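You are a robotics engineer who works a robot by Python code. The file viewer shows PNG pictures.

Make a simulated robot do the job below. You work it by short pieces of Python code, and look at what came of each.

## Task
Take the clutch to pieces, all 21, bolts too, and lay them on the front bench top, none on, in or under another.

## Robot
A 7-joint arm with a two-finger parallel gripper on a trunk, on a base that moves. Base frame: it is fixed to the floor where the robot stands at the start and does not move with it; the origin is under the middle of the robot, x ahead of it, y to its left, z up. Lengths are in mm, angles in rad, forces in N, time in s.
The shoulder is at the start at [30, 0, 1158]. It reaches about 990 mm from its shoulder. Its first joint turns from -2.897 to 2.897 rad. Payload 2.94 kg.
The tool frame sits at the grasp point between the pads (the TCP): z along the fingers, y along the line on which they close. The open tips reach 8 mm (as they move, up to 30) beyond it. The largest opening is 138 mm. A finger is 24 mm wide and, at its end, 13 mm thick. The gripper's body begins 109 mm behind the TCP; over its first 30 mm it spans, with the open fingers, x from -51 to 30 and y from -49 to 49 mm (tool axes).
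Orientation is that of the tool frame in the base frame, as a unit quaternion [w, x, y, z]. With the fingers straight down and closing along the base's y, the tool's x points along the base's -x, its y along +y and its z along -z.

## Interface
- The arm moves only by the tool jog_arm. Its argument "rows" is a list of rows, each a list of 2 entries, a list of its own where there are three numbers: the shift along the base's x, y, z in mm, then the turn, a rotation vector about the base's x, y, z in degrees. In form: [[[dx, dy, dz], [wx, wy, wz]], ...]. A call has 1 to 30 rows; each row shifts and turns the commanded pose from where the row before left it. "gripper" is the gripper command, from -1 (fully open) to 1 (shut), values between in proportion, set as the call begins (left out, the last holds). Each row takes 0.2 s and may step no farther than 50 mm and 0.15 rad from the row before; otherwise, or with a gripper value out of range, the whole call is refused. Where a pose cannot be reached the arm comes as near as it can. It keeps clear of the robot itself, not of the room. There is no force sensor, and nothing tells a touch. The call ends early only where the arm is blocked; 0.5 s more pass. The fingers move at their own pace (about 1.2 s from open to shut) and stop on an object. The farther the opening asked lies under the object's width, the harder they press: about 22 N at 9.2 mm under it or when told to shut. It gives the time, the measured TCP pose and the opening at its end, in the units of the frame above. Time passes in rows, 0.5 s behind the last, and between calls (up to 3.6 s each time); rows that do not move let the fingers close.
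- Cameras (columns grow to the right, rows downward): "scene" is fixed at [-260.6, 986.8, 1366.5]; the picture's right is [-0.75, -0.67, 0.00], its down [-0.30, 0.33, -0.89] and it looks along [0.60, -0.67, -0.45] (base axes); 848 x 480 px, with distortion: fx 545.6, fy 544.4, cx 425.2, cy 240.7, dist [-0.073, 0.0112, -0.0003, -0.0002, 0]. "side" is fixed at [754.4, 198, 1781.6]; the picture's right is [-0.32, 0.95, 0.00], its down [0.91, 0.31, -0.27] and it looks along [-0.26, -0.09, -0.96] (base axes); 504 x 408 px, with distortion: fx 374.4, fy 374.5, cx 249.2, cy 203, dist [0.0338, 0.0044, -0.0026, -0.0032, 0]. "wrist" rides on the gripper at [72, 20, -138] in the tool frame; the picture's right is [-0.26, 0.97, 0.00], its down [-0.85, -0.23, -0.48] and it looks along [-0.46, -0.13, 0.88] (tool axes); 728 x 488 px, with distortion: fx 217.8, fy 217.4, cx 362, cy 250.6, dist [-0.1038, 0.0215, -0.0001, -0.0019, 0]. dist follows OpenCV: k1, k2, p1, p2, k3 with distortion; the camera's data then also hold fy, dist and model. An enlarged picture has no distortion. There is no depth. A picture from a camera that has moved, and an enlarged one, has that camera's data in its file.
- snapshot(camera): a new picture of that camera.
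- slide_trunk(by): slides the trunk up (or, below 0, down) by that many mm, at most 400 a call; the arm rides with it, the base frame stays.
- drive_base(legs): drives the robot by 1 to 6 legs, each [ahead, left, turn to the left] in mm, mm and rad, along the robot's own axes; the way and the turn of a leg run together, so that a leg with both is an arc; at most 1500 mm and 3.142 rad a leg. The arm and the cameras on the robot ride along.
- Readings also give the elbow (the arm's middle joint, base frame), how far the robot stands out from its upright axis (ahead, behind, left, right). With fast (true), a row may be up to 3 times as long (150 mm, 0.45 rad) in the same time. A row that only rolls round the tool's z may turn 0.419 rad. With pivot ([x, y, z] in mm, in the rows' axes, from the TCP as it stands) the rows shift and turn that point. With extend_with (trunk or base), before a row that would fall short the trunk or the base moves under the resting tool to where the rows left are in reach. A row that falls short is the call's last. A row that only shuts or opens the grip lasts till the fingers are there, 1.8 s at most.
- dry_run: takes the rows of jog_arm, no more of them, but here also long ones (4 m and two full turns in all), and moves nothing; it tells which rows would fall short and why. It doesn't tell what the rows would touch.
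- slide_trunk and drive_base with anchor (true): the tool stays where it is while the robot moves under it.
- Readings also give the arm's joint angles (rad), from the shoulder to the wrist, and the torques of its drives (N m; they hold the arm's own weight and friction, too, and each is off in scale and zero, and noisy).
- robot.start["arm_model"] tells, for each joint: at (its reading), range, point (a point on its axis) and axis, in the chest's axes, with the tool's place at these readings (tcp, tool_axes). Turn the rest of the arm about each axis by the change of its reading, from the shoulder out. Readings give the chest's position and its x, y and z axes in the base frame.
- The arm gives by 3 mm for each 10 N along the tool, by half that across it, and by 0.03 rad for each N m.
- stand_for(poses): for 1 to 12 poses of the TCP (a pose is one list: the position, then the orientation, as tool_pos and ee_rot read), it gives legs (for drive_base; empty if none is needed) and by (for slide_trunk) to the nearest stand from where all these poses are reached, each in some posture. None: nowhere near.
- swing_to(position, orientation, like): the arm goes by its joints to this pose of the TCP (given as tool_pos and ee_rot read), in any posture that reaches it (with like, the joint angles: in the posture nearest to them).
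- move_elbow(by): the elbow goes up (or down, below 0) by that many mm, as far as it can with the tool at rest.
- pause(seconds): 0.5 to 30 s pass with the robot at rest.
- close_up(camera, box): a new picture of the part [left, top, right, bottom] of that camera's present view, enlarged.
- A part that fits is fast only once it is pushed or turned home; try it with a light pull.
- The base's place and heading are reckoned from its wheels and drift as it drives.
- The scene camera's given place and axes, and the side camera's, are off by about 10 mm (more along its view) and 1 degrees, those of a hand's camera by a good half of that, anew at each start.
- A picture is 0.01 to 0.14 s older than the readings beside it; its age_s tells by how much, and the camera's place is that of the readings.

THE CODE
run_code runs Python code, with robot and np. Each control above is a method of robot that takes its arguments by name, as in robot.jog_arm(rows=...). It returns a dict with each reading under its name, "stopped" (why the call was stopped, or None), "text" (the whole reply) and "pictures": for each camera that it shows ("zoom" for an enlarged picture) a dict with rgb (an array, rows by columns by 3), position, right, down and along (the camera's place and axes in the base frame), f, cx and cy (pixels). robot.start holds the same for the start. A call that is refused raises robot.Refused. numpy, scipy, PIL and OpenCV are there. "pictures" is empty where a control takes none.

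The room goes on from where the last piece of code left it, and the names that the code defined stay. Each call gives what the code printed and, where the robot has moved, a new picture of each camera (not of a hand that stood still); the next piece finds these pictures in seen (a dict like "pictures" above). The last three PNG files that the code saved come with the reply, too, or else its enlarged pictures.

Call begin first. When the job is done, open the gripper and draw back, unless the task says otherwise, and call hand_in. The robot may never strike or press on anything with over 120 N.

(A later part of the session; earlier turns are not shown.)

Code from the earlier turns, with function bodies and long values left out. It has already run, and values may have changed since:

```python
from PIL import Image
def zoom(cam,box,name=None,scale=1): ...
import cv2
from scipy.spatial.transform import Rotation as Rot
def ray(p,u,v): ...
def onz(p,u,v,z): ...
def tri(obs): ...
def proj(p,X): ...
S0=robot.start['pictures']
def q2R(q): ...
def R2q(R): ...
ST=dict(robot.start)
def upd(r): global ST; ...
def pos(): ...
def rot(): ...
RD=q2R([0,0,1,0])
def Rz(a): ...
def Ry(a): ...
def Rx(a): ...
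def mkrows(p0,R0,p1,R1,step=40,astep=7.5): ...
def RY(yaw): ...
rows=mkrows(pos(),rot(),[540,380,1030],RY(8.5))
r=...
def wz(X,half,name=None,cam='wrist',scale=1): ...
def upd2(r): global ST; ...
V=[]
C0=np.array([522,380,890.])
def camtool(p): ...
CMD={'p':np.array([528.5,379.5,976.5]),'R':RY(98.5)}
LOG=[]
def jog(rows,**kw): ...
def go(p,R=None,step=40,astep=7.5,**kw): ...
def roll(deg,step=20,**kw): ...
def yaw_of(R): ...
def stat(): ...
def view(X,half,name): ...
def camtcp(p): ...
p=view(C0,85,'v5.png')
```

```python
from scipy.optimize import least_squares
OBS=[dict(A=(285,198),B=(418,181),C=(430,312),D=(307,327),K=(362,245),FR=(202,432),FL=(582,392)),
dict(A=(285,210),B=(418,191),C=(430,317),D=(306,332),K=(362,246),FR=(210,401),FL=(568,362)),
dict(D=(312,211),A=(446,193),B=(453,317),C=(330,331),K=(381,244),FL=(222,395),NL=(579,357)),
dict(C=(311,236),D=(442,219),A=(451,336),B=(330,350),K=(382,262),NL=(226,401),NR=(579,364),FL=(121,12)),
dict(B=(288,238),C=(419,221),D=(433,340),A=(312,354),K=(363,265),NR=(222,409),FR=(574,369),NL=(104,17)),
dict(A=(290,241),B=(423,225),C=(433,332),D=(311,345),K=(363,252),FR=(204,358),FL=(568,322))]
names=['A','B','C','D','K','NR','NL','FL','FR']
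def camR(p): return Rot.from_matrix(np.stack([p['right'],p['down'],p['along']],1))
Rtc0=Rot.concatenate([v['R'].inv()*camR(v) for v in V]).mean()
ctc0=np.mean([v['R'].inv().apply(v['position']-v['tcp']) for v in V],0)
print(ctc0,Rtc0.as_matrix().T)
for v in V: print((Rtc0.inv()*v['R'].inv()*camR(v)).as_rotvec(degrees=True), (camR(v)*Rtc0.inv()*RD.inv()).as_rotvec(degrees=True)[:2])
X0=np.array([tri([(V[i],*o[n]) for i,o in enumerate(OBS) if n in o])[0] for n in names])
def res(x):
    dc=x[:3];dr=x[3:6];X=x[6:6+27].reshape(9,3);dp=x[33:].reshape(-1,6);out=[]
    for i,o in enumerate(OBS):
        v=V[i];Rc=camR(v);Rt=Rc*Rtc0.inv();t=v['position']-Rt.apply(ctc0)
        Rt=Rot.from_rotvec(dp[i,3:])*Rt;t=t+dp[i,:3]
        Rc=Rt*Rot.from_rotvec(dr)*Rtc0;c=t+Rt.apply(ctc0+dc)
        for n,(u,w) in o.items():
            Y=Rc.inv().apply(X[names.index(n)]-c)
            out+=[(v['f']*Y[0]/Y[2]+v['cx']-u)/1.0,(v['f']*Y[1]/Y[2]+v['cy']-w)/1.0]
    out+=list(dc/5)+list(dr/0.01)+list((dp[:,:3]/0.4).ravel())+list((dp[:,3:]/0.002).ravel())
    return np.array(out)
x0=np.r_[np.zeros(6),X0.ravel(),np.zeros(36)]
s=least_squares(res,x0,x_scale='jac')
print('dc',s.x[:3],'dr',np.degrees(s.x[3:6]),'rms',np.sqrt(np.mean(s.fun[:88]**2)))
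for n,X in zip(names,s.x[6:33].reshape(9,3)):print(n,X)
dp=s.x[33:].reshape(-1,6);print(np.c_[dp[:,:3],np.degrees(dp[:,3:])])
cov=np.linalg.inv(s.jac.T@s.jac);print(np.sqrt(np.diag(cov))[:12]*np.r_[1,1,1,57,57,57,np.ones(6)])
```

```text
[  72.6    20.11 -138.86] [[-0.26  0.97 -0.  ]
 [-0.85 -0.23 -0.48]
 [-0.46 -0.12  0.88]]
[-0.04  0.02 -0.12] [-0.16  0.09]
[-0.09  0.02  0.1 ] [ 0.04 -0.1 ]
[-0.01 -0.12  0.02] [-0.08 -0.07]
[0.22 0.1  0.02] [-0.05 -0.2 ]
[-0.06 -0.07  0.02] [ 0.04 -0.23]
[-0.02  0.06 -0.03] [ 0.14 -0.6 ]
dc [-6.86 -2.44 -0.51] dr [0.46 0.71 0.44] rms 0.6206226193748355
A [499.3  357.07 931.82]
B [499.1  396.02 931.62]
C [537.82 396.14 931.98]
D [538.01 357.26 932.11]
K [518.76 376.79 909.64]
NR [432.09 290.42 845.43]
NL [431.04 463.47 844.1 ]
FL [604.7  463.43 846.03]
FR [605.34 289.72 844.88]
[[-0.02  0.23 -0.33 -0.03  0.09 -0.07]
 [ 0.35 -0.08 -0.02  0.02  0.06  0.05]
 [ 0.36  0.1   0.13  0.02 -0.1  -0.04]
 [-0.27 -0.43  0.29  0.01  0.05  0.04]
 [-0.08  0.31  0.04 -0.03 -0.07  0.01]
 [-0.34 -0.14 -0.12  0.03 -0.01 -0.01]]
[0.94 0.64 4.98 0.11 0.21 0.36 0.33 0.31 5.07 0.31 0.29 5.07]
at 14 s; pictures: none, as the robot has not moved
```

```python
DC=s.x[:3].copy();DR=s.x[3:6].copy()
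PT={n:X.copy() for n,X in zip(names,s.x[6:33].reshape(9,3))}
f1=zoom('wrist',[440,190,560,270],'a.png',1.5)
f2=zoom('wrist',[195,245,315,325],'b.png',1.5)
def toolcam(p,dc=None):
    dc=DC if dc is None else dc
    M=(Rot.from_rotvec(DR)*Rtc0).as_matrix()
    q=dict(p);q.update(position=ctc0+dc,right=M[:,0],down=M[:,1],along=M[:,2]);return q
print(1.5*proj(toolcam(f1),[[12,69,8],[-12,69,8],[12,82,8]]))
print(1.5*proj(toolcam(f2),[[12,-69,8],[-12,-69,8],[12,-82,8]]))
```

```text
[[135.78 138.98]
 [154.09 387.33]
 [291.53  98.64]]
[[747.97  27.27]
 [858.69 238.73]
 [620.56  60.27]]
at 14 s; pictures: a.png, b.png
```

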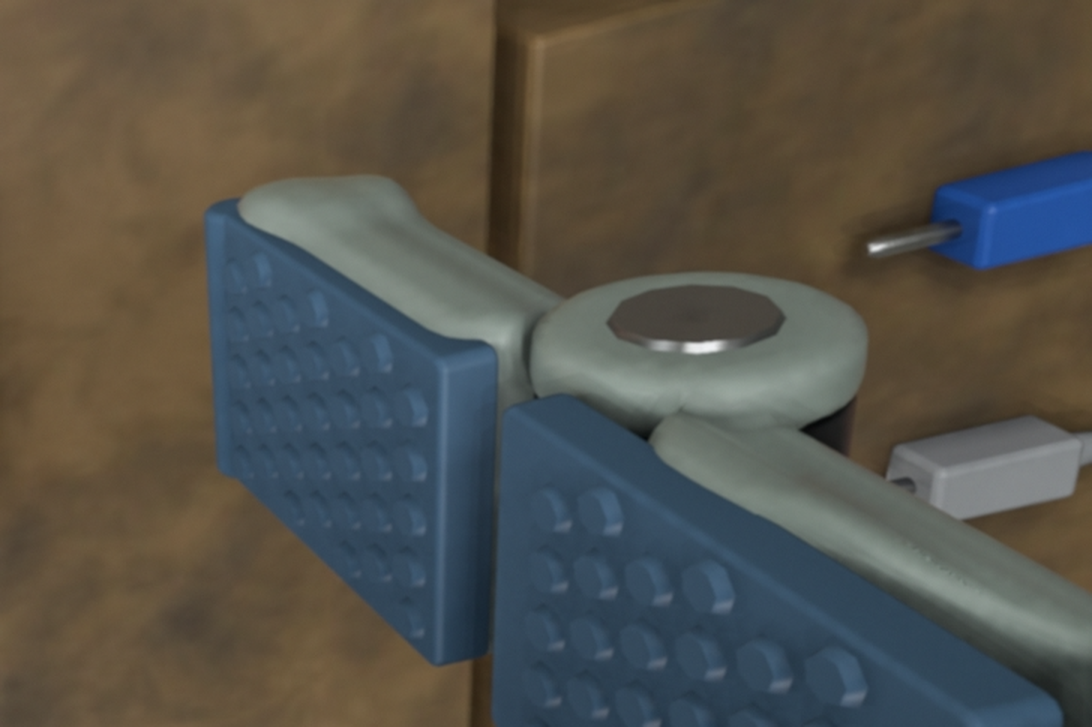

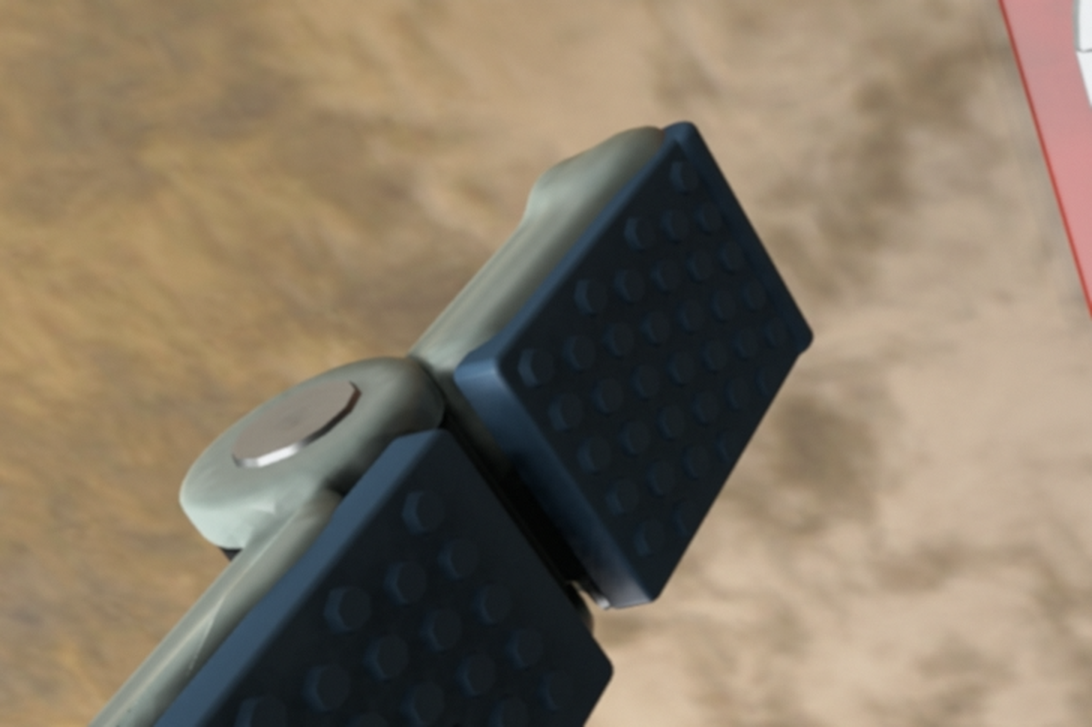

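```python
FO=[(f1,205,210,12,69),(f1,218,472,-12,69),(f2,692,122,12,-69),(f2,815,340,-12,-69),(f1,440,364,12,69),(f1,436,664,-12,69),(f2,495,360,12,-69),(f2,655,600,-12,-69)]
for f,u,v,x,y in FO:
    o,d=ray(toolcam(f),u/1.5,v/1.5);print(x,y,o+d*(y-o[1])/d[1])
```

```text
12 69 [ 9.87 69.   -6.04]
-12 69 [-14.25  69.    -5.69]
12 -69 [ 10.42 -69.    -6.77]
-12 -69 [-13.43 -69.    -6.49]
12 69 [ 10.65  69.   -40.72]
-12 69 [-11.89  69.   -40.6 ]
12 -69 [ 10.85 -69.   -40.19]
-12 -69 [-12.15 -69.   -40.04]
at 14 s; pictures: none, as the robot has not moved
```

```python
DC[2]+=14.3
for n in PT: PT[n][2]-=14.3
def gw(w): return float(np.clip(1-w/69.,-1,1))
def grip(w,n=1): 
    return jog([[[0,0,0],[0,0,0]]]*n,gripper=gw(w))
FZ={}
go([400,380,990])
for w in (120,90,55,20,0):
    grip(w);print(w,ST['width'])
    FZ[w]=zoom('wrist',[250,190,490,310]);FZ[w]['w']=ST['width']
def mosaic(ims,name,cols=2,scale=1):
    h=max(i.shape[0] for i in ims);w=max(i.shape[1] for i in ims);rows=(len(ims)+cols-1)//cols
    M=np.zeros((h*rows,w*cols,3),np.uint8)
    for k,i in enumerate(ims): M[(k//cols)*h:(k//cols)*h+i.shape[0],(k%cols)*w:(k%cols)*w+i.shape[1]]=i
    if scale!=1: M=cv2.resize(M,None,fx=scale,fy=scale,interpolation=cv2.INTER_CUBIC)
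    Image.fromarray(M).save(name)
def mark(p,pts,col=(255,0,0),im=None,r=2):
    im=p['rgb'].copy() if im is None else im
    for u,v in proj(p,pts): 
        if abs(u)<5000 and abs(v)<5000: cv2.circle(im,(int(round(u*16)),int(round(v*16))),int(r*16),col,-1,cv2.LINE_AA,4)
    return im
ims=[]
for w,f in FZ.items():
    pts=[[12,s*f['w']/2,z] for s in(1,-1) for z in (10,15,20,25,30)]
    ims.append(mark(toolcam(f),pts,r=1.2))
mosaic(ims[:2],'a.png',1,1.5);mosaic(ims[2:4],'b.png',1,1.5);mosaic(ims[4:],'c.png',1,1.5)
```

```text
120 119.9
90 89.9
55 54.7
20 20.2
0 0.0
at 18 s; pictures: scene, wrist, side, a.png, b.png, c.png
```

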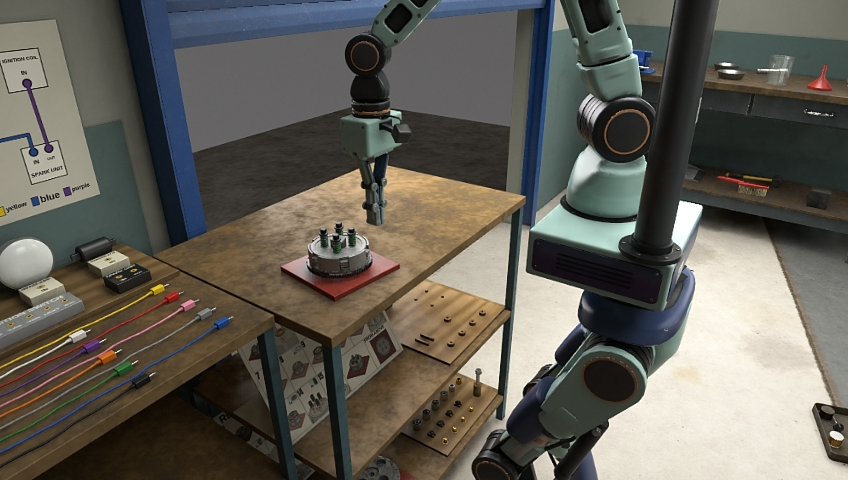

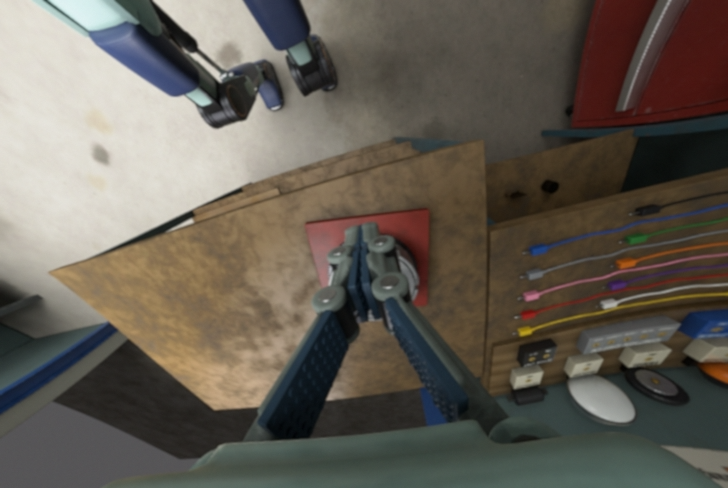

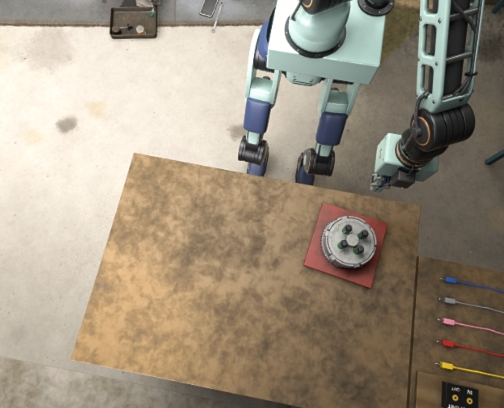

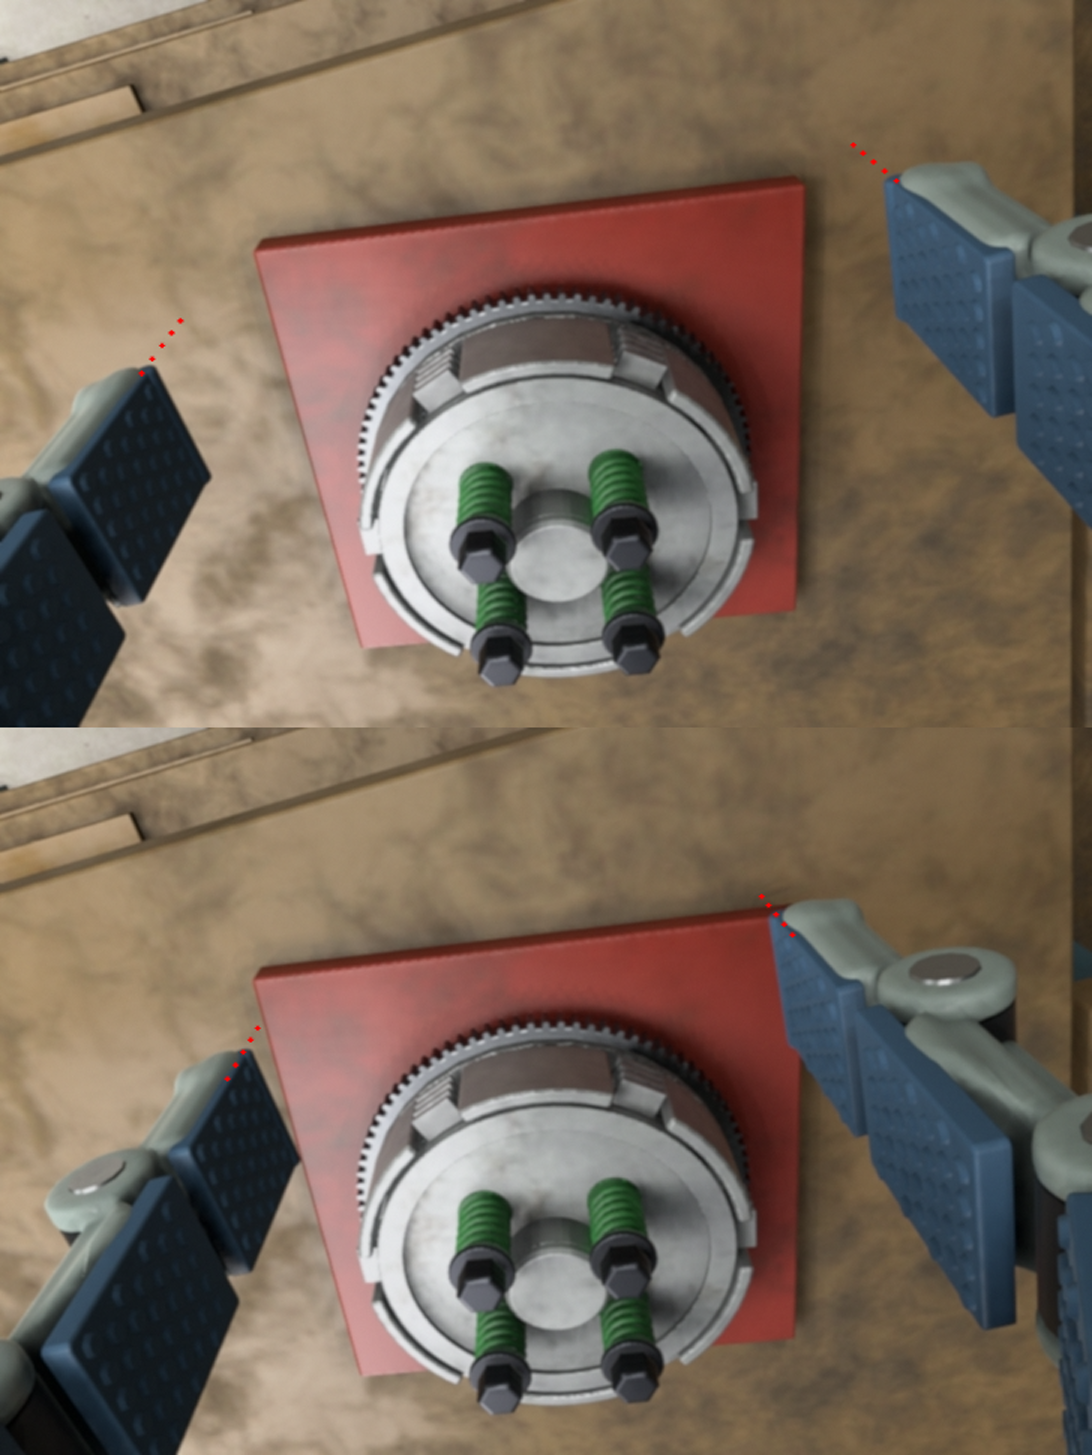

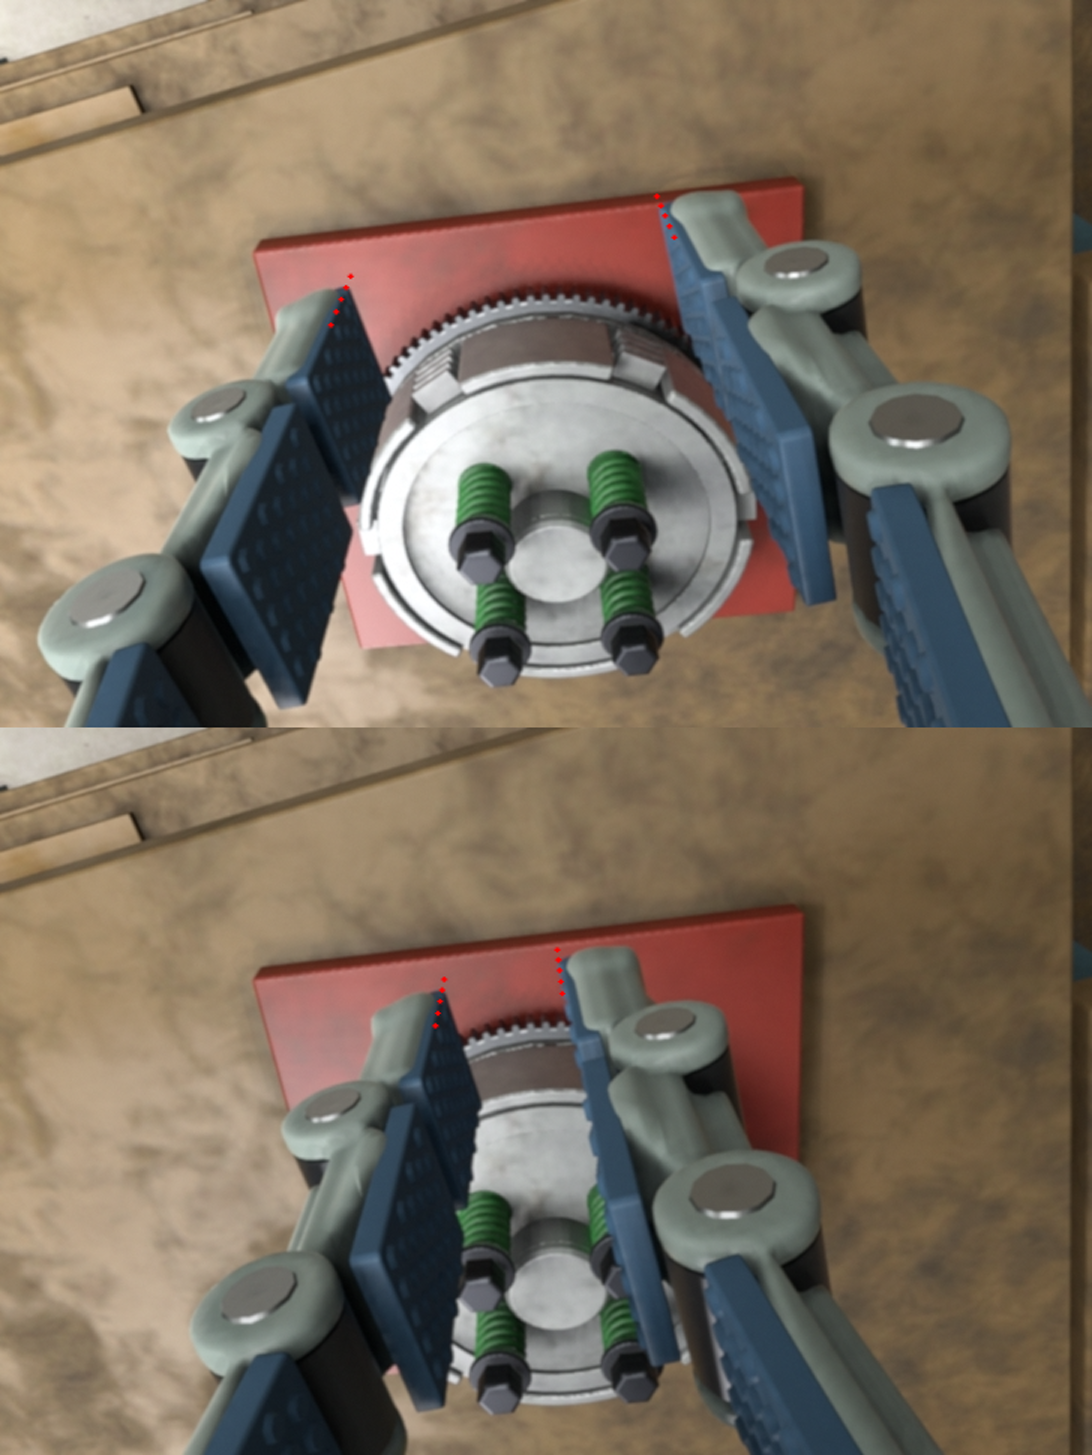

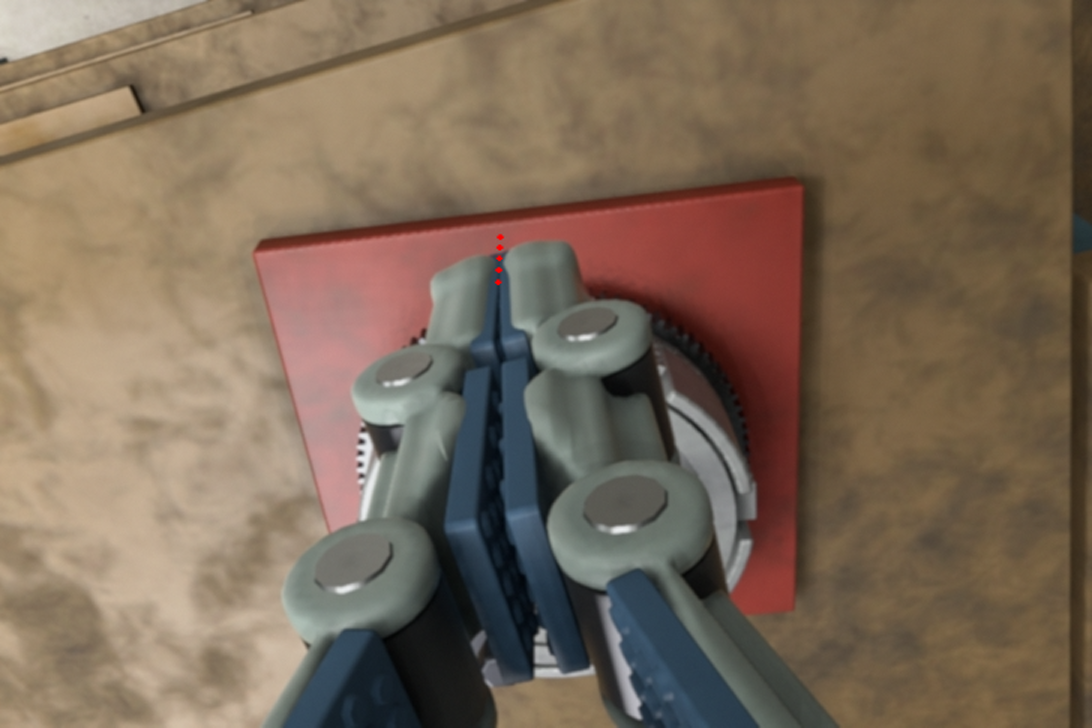

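```python
for w,pp,pm in ((120,(886,181),(152,367)),(90,(770,188),(250,322)),(55,(657,203),(347,288)),(20,(562,231),(441,265))):
    f=toolcam(FZ[w]);o,d1=ray(f,pp[0]/1.5,pp[1]/1.5);o,d2=ray(f,pm[0]/1.5,pm[1]/1.5)
    z=FZ[w]['w']/(d1[1]/d1[2]-d2[1]/d2[2]);print(w,o+d1/d1[2]*z,o+d2/d2[2]*z)
    for x in (10.2,12):print('   x',x,o+d1*(x-o[0])/d1[0],o+d2*(x-o[0])/d2[0])
f=toolcam(FZ[0]);o,d=ray(f,499/1.5,252/1.5)
for x in (10.2,12):print(0,o+d*(x-o[0])/d[0])
```

```text
120 [10.63 59.82 14.08] [ 10.83 -60.08  14.08]
   x 10.2 [10.2  60.15 15.16] [ 10.2  -60.97  15.68]
   x 12 [12.   58.77 10.61] [ 12.   -58.42  11.12]
90 [10.6  44.76 23.62] [ 10.65 -45.14  23.62]
   x 10.2 [10.2  44.96 24.71] [ 10.2  -45.66  24.85]
   x 12 [12.   44.07 19.86] [ 12.   -43.6   19.99]
55 [11.84 27.02 26.76] [ 11.08 -27.68  26.76]
   x 10.2 [10.2  27.31 31.39] [ 10.2  -28.41  29.21]
   x 12 [12.   27.   26.32] [ 12.   -26.91  24.21]
20 [14.37 11.12 18.17] [13.94 -9.08 18.17]
   x 10.2 [10.2  10.59 29.78] [ 10.2  -11.01  28.52]
   x 12 [12.   10.82 24.77] [ 12.   -10.08  23.54]
0 [10.2  -0.57 27.54]
0 [12.    0.02 22.59]
at 18 s; pictures: none, as the robot has not moved
```

```python
def tipz(w): return float(np.interp(w,[0,10,20,35,55,75,90,105,120,130,138],[27,28,28.7,29.2,28.8,26.6,23.7,19.6,14.6,11,8]))
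def cal(p):
    Rc=camR(p);Rt=Rc*Rtc0.inv();t=np.array(p['position'])-Rt.apply(ctc0)
    M=(Rt*Rot.from_rotvec(DR)*Rtc0).as_matrix()
    q=dict(p);q.update(position=t+Rt.apply(ctc0+DC),right=M[:,0],down=M[:,1],along=M[:,2],t=t,Rt=Rt);return q
def ortho(p,c,half,res=0.2,grid=None,gain=1):
    """top view: image right=+y, image down=+x (as from the hand camera / side camera)"""
    n=int(2*half/res);a=(np.arange(n)-n/2+0.5)*res
    X,Y=np.meshgrid(c[0]+a,c[1]+a,indexing='ij')
    uv=proj(p,np.c_[X.ravel(),Y.ravel(),np.full(X.size,c[2])]).astype(np.float32)
    im=cv2.remap(p['rgb'],uv[:,0].reshape(n,n),uv[:,1].reshape(n,n),cv2.INTER_CUBIC)
    if gain!=1: im=(255*(im/255.)**(1/gain)).astype(np.uint8)
    return im
def o2p(c,half,res,X):
    X=np.atleast_2d(X);n=int(2*half/res)
    return np.c_[(X[:,1]-c[1])/res+n/2-0.5,(X[:,0]-c[0])/res+n/2-0.5]
def p2o(c,half,res,u,v):
    n=int(2*half/res);return np.array([c[0]+(v-n/2+0.5)*res,c[1]+(u-n/2+0.5)*res,c[2]])
def poly(im,uv,col=(255,0,0),closed=True,th=1):
    cv2.polylines(im,[np.round(np.array(uv)*16).astype(np.int32)],closed,col,th,cv2.LINE_AA,4);return im
def circ(c,r,n=72,a0=0):
    a=np.radians(a0)+np.arange(n)*2*np.pi/n
    return np.c_[c[0]+r*np.cos(a),c[1]+r*np.sin(a),np.full(n,c[2])]
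ims=[]
for i in (0,1,3):
    for n in 'ABCD':
        ims.append(ortho(cal(V[i]),PT[n],13,0.1,gain=1.6))
mosaic(ims,'a.png',4)
F=[cal(v['full']) for v in V]
w0=cal(S0['wrist'])
print(tri([(F[0],478,19),(F[5],494,74),(cal(seen['wrist']),485,141)]))
print(PT)
```

```text
(array([351.39, 538.45, 819.39]), [0.77, 0.37, 0.69])
{'A': array([499.3 , 357.07, 917.52]), 'B': array([499.1 , 396.02, 917.32]), 'C': array([537.82, 396.14, 917.68]), 'D': array([538.01, 357.26, 917.81]), 'K': array([518.76, 376.79, 895.34]), 'NR': array([432.09, 290.42, 831.13]), 'NL': array([431.04, 463.47, 829.8 ]), 'FL': array([604.7 , 463.43, 831.73]), 'FR': array([605.34, 289.72, 830.58])}
at 18 s; pictures: a.png
```

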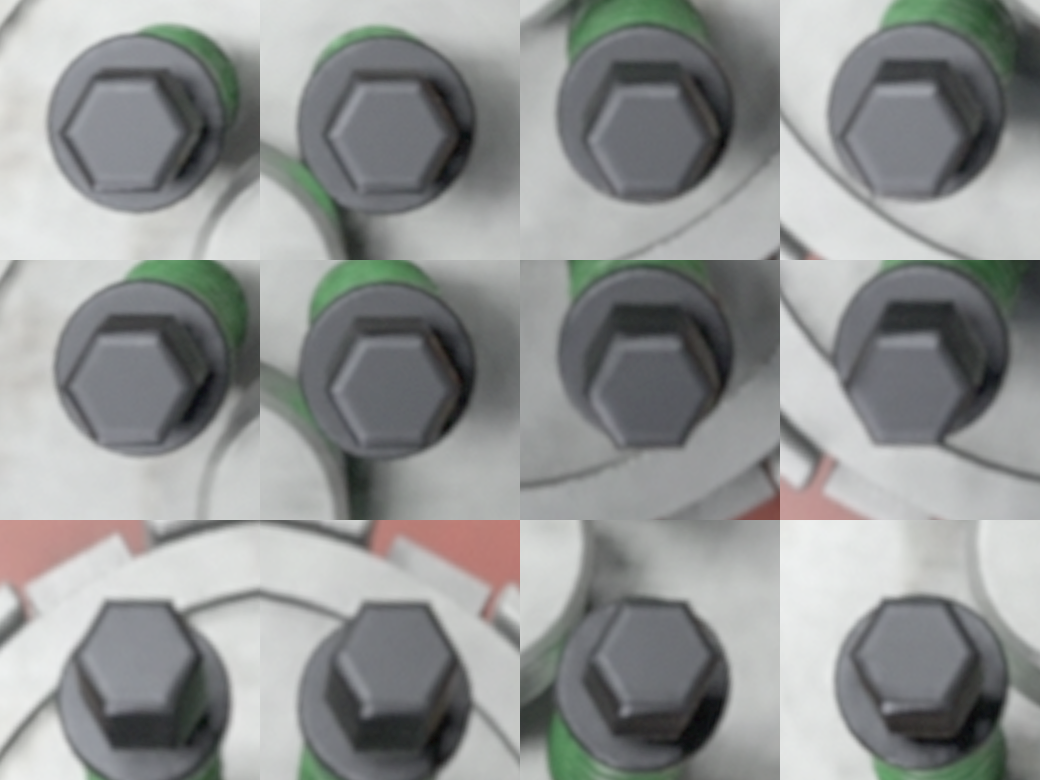

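```python
go([540,170,990]);go([540,170,856],step=25)
for z in (853,851,850,849,848,847,846,845,844):
    go([540,170,z]);tq=np.array(ST['joint torques'])
    print(z,pos()-CMD['p'],tq)
    if z==851:t0=tq
    if z<851 and tq[1]-t0[1]>2.5:break
p=view([540,170,820],40,'a.png');print(cal(p)['t'])
go([540,170,870])
```

```text
853 [ 0.8  0.7 -0.5] [ -0.13 -20.96  -0.89  -4.66  -0.02  -0.04   0.11]
851 [-0.1  0.4 -0.1] [  0.49 -20.86  -0.75  -5.04   0.03  -0.04   0.01]
850 [-0.1  0.3  1. ] [  0.19 -21.19  -0.98  -4.82  -0.03   0.02   0.04]
849 [1.2 1.7 0.5] [ -0.14 -20.45  -1.07  -4.95  -0.04   0.16   0.09]
848 [-0.7  1.   1.2] [  0.49 -21.05  -0.61  -4.62   0.07  -0.05   0.  ]
847 [0.6 0.9 1.1] [  0.37 -20.97  -0.81  -4.99   0.02  -0.05   0.02]
846 [0.9 1.8 0.5] [ -0.1  -20.93  -0.9   -5.07   0.01   0.07   0.1 ]
845 [0.9 1.9 1.4] [  0.25 -20.07  -0.83  -4.56  -0.03   0.2    0.06]
844 [0.9 1.9 2.3] [  1.01 -17.13  -0.98  -3.38  -0.08   0.19  -0.01]
[540.42 170.1  846.17]
at 27 s; pictures: scene, wrist, side, a.png
```

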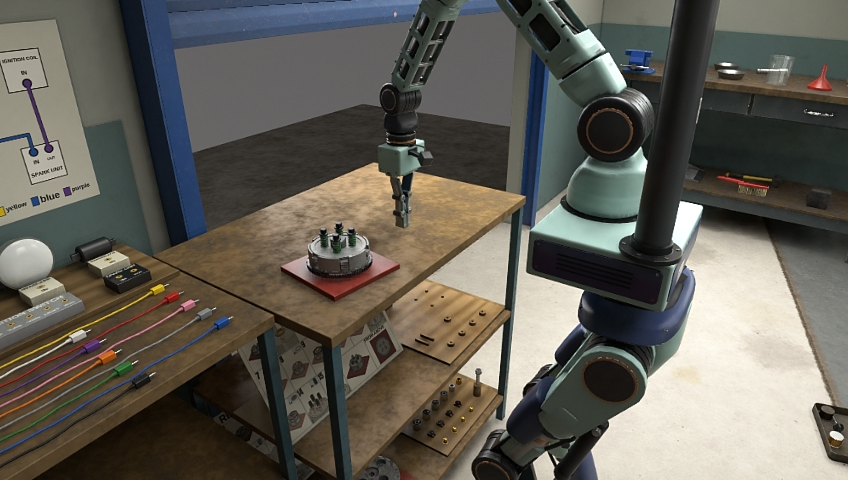

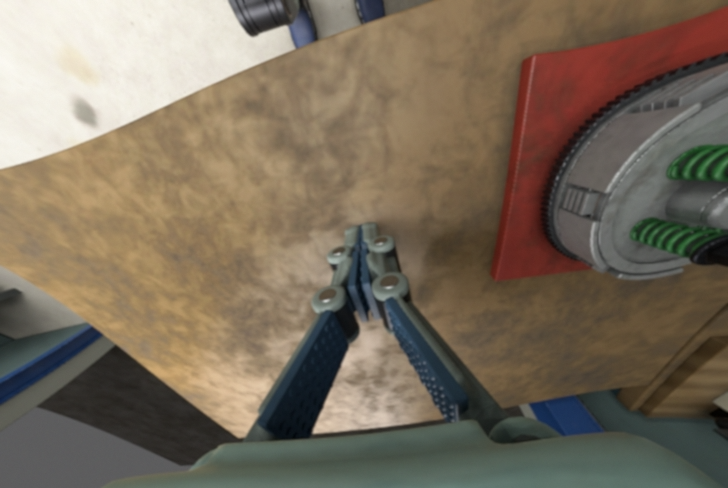

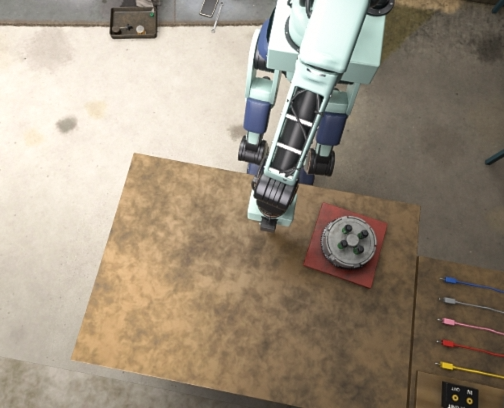

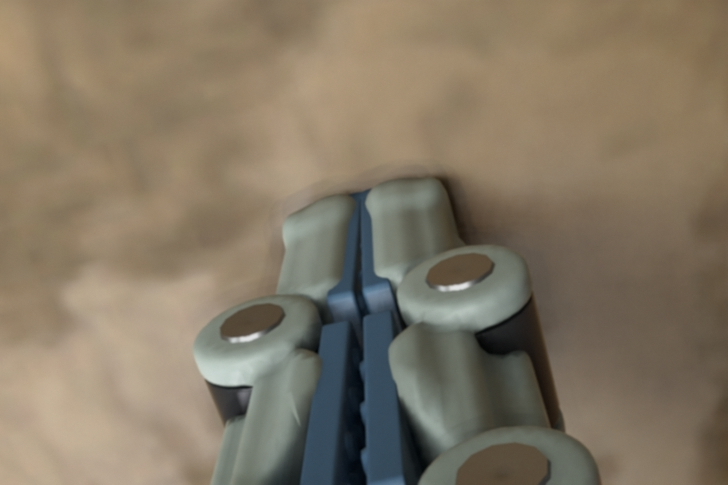

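```python
BZ=819.3
e=np.mean([l[2]-l[0] for l in LOG[:-3]],0);print(e)
CMD['p']=CMD['p']+e;LOG=[]
go([540,200,985],gripper=gw(22))
A=PT['A']
go([A[0],A[1],985]);roll(-90-yaw_of(CMD['R']))
go([A[0],A[1],952],step=20);stat()
p=view(A,30,None);c=cal(p);print(c['t']-CMD['p'])
im=mark(c,[A]);im=mark(c,[c['t']+c['Rt'].apply([0,0,z]) for z in (29,c['t'][2]-A[2])],(0,255,0),im)
Image.fromarray(im).save('a.png')
zoom('scene',[310,195,370,265],'b.png');
```

```text
[0.32 0.65 1.02]
t 31.4 cmd [499.3  357.07 952.  ] yaw -90.0 err [-0.4   0.63 -0.6 ] [-0.32  0.16 -0.16] w 22.0 q [-0.754, 0.576, -0.515, 1.861, 0.375, 0.805, 1.77] tq [-0.05, -20.17, -2.45, -5.91, 0.02, -0.1, 0.0]
[-0.6  -0.23 -0.64]
at 31 s; pictures: scene, wrist, side, a.png, b.png
```

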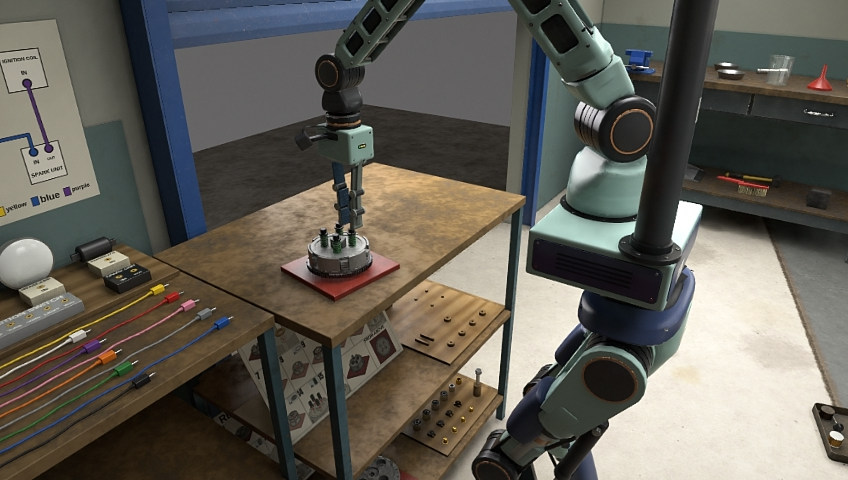

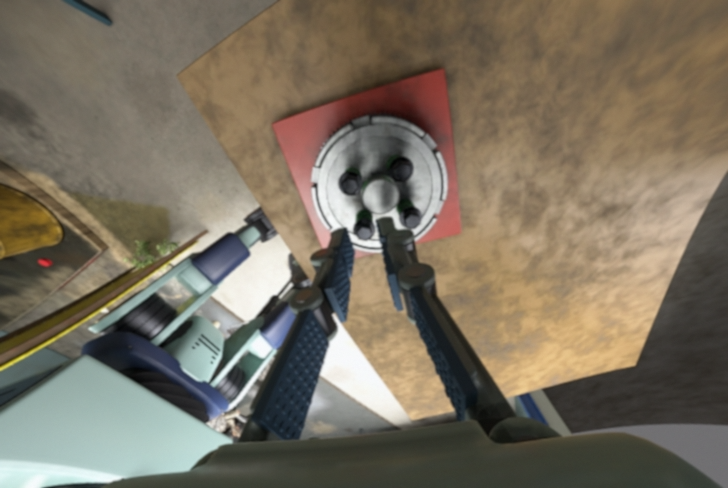

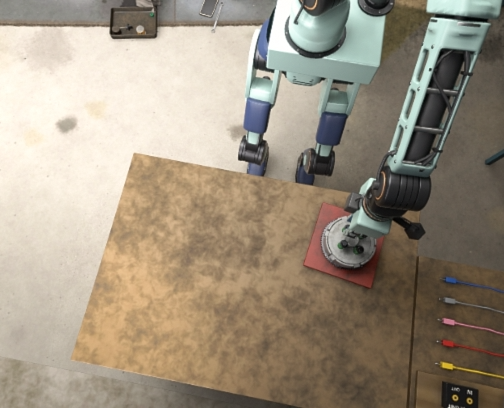

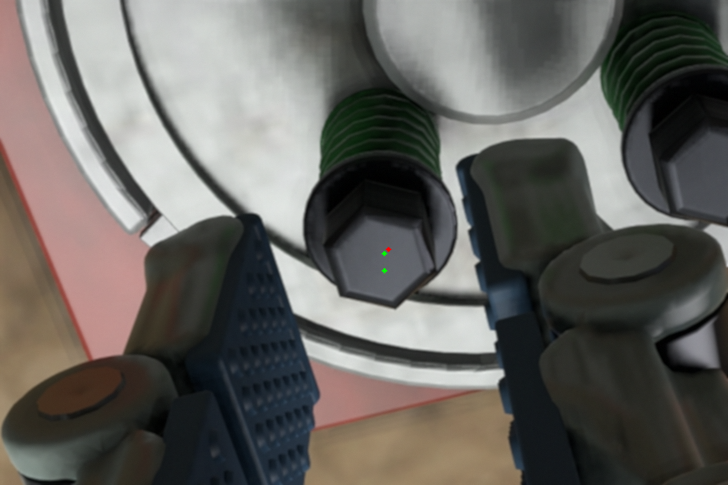

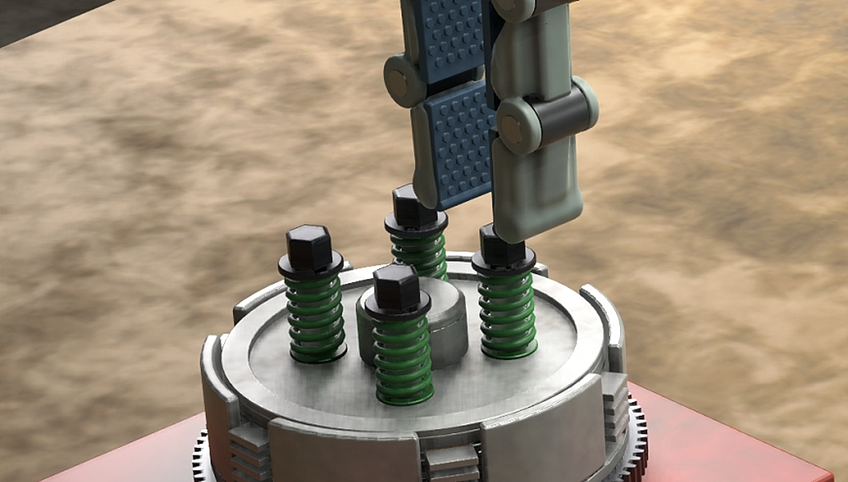

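```python
roll(-60);go([A[0],A[1],938.3],step=8);stat()
grip(0);stat()
def sz(X,half=45):
    return wz(X+np.array([0,0,0]),half,None,cam='scene')
a1=zoom('scene',[320,205,375,255])
roll(60,step=12);stat()
a2=zoom('scene',[320,205,375,255])
mosaic([a1['rgb'],a2['rgb']],'a.png',1)
p=view(A,30,'b.png')
```

```text
t 33.3 cmd [499.3  357.07 938.3 ] yaw -150.0 err [-0.6   1.53 -1.  ] [ 0.19  0.17 -0.2 ] w 22.0 q [-0.923, 0.681, -0.75, 1.869, 0.618, 0.843, 2.627] tq [0.32, -19.48, -3.78, -5.34, 0.0, -0.06, 0.01]
t 34.1 cmd [499.3  357.07 938.3 ] yaw -150.0 err [-0.6   1.33 -0.9 ] [ 0.19  0.17 -0.2 ] w 12.0 q [-0.922, 0.681, -0.75, 1.869, 0.618, 0.843, 2.627] tq [0.13, -19.19, -3.61, -5.78, 0.04, 0.03, 0.01]
t 36.0 cmd [499.3  357.07 938.3 ] yaw -90.0 err [ 0.4   1.03 -0.9 ] [-0.49  0.   -0.16] w 12.0 q [-0.752, 0.604, -0.513, 1.868, 0.396, 0.777, 1.756] tq [0.1, -22.45, -3.4, -6.54, -0.18, 0.52, 0.07]
at 36 s; pictures: scene, wrist, side, a.png, b.png
```

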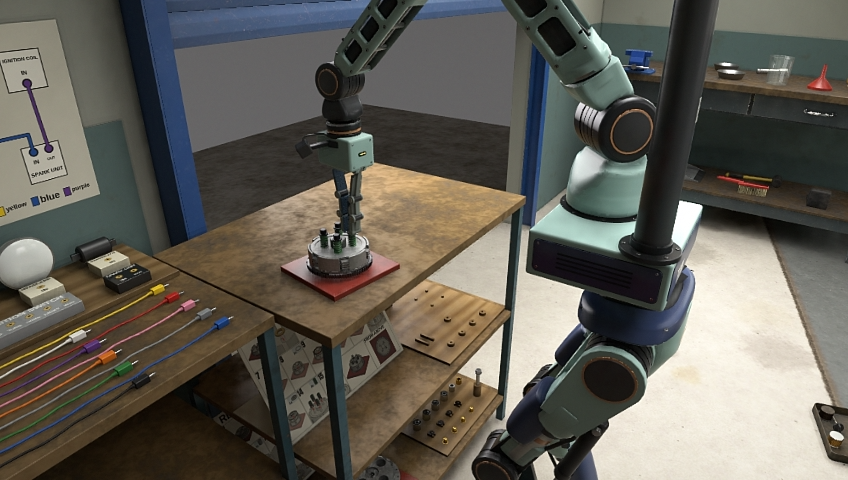

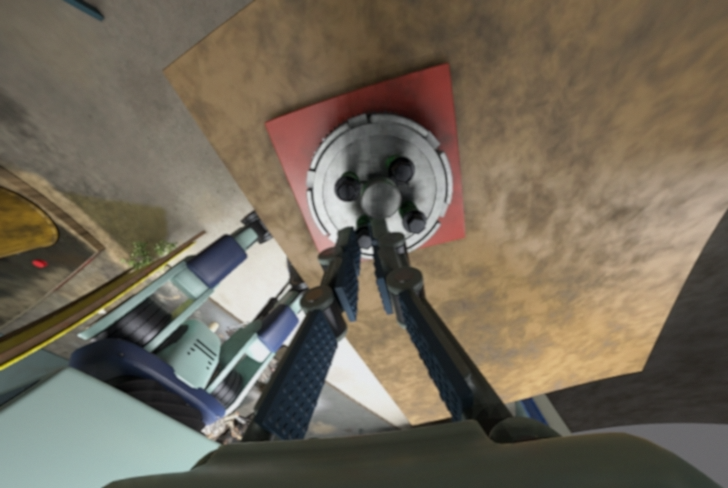

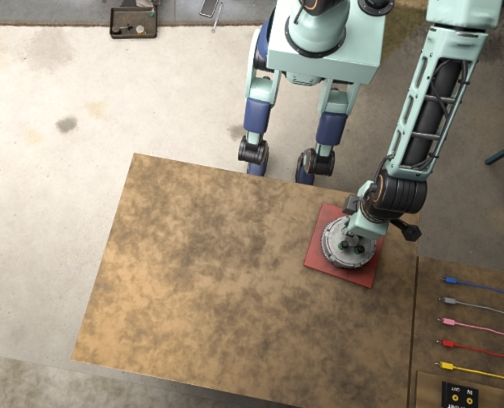

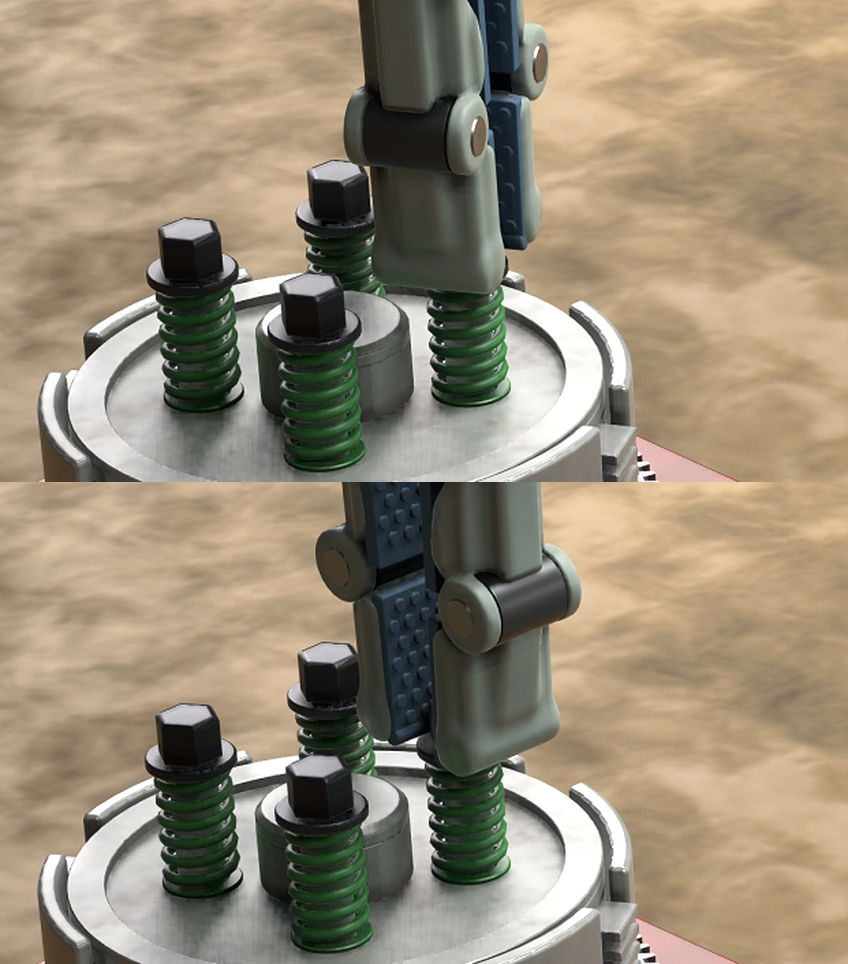

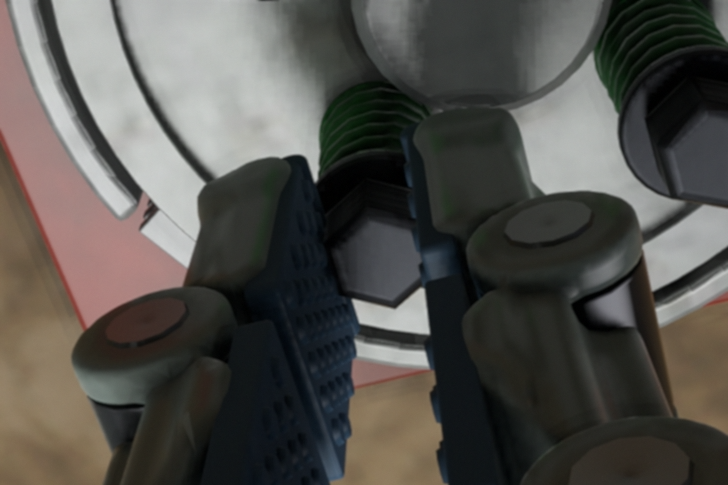

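```python
ims=[]
for k in range(4):
    roll(60,step=15);stat()
    ims.append(zoom('scene',[320,205,375,255])['rgb'])
mosaic(ims,'a.png',2,0.8)
p=view(A,30,'b.png')
```

```text
t 37.3 cmd [499.3  357.07 938.3 ] yaw -30.0 err [ 1.    0.83 -1.9 ] [ 0.27 -0.31  0.09] w 12.0 q [-0.545, 0.552, -0.25, 1.881, 0.199, 0.728, 0.857] tq [0.46, -23.01, -1.31, -6.67, -0.07, 0.97, 0.01]
t 38.4 cmd [499.3  357.07 938.3 ] yaw 30.0 err [ 1.4   0.93 -1.4 ] [-0.11 -0.03 -0.09] w 12.0 q [-0.344, 0.543, 0.002, 1.871, -0.005, 0.728, -0.017] tq [0.5, -21.5, 0.04, -7.17, 0.01, -0.01, 0.02]
t 39.7 cmd [499.3  357.07 938.3 ] yaw 90.0 err [ 0.9   0.53 -0.3 ] [ 0.08  0.08 -0.  ] w 12.0 q [-0.134, 0.559, 0.262, 1.869, -0.201, 0.74, -0.911] tq [0.51, -21.22, 1.48, -7.25, 0.05, 0.04, -0.02]
t 40.8 cmd [499.3  357.07 938.3 ] yaw 150.0 err [-0.6   0.93 -0.4 ] [ 0.14  0.08 -0.16] w 12.0 q [0.059, 0.6, 0.515, 1.873, -0.405, 0.775, -1.787] tq [0.65, -21.28, 2.46, -5.61, -0.09, 0.79, 0.0]
at 41 s; pictures: scene, wrist, side, a.png, b.png
```

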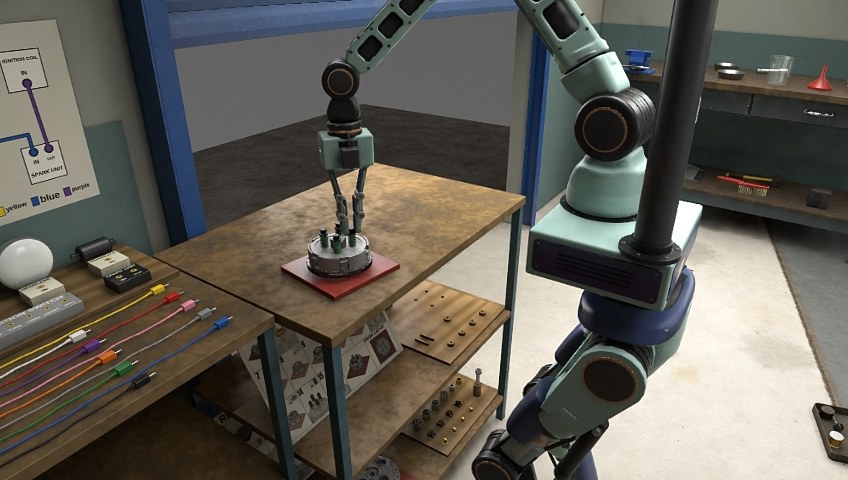

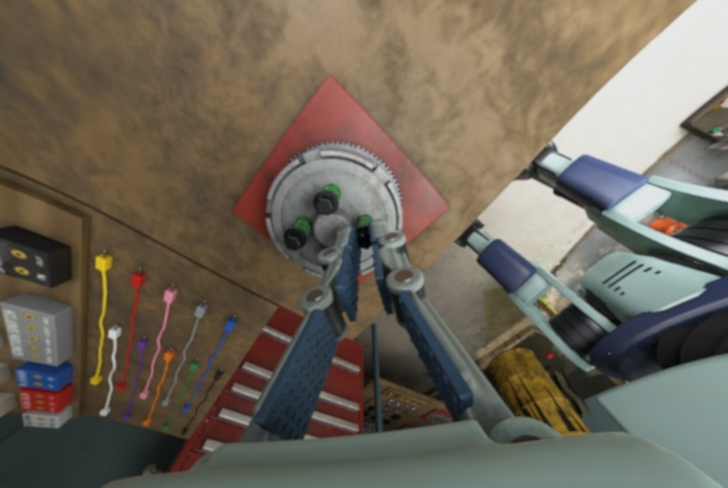

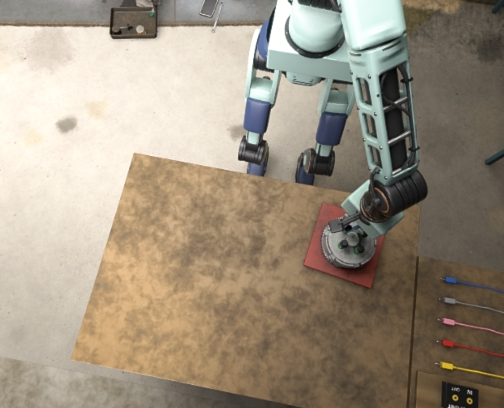

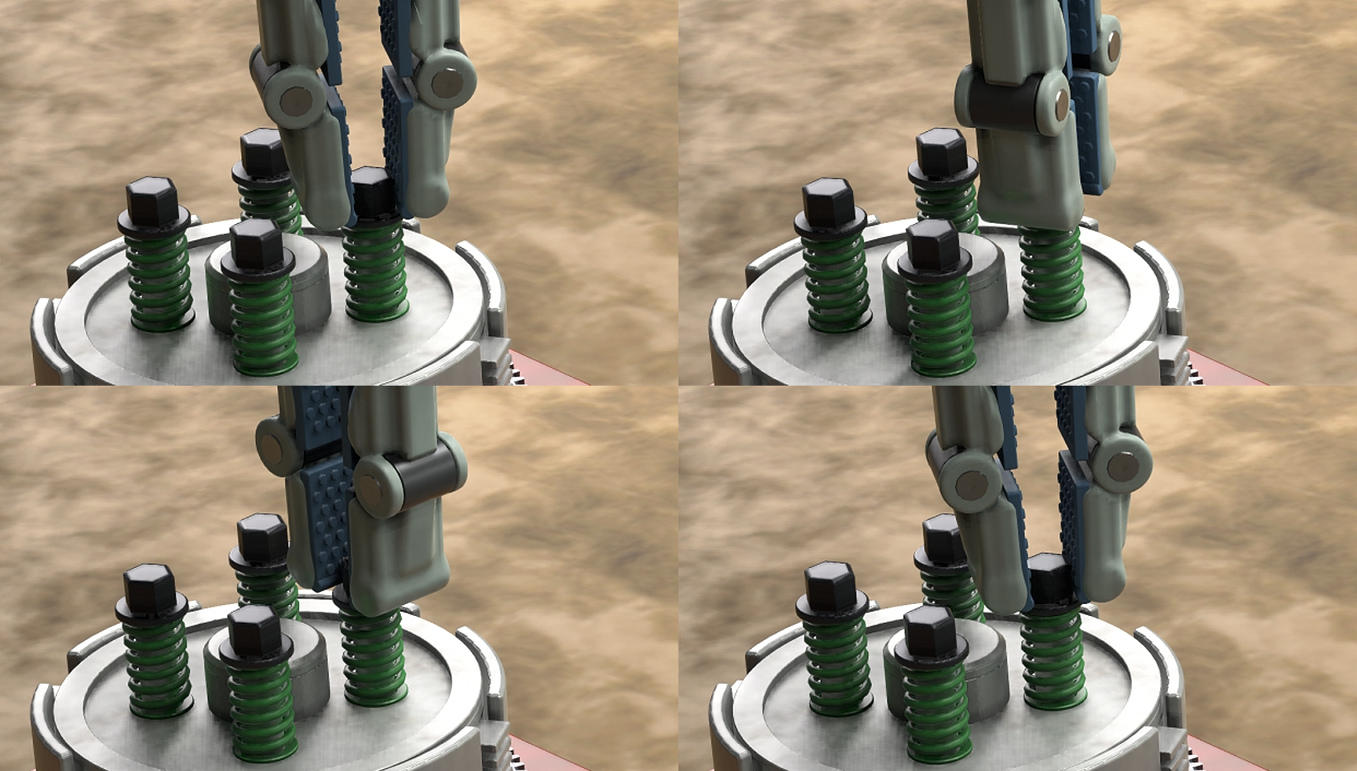

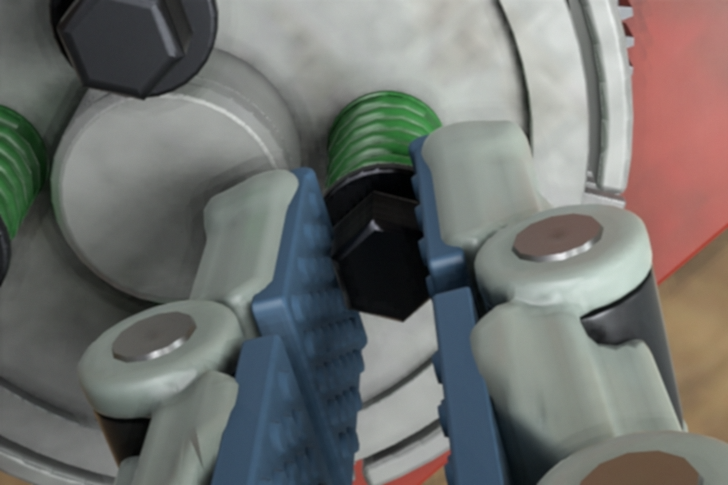

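```python
def dz(d,**kw): return go(CMD['p']+[0,0,d],**kw)
ims=[zoom('scene',[320,205,375,255])['rgb']]
for k in range(3):
    dz(1.5);stat();ims.append(zoom('scene',[320,205,375,255])['rgb'])
    if ST['joint torques'][1]<-26:break
mosaic([i[130:440,400:620] for i in ims],'a.png',4,1.5)
```

```text
t 41.2 cmd [499.3  357.07 939.8 ] yaw 150.0 err [-0.3   0.93 -1.5 ] [-0.3   0.2  -0.38] w 12.0 q [0.058, 0.6, 0.515, 1.869, -0.405, 0.782, -1.785] tq [-0.18, -23.3, 2.55, -7.07, 0.03, 0.6, 0.1]
t 41.6 cmd [499.3  357.07 941.3 ] yaw 150.0 err [-0.3   0.93 -2.9 ] [ 0.06  0.22 -0.38] w 12.0 q [0.059, 0.599, 0.515, 1.873, -0.405, 0.778, -1.785] tq [0.81, -25.19, 3.12, -7.03, 0.11, 1.14, -0.02]
t 42.1 cmd [499.3  357.07 942.8 ] yaw 150.0 err [ 1.2   0.73 -4.5 ] [ 0.06  0.22 -0.38] w 12.0 q [0.059, 0.597, 0.515, 1.873, -0.403, 0.778, -1.785] tq [0.57, -25.37, 2.96, -6.97, 0.02, 1.15, 0.03]
at 42 s; pictures: scene, wrist, side, a.png
```

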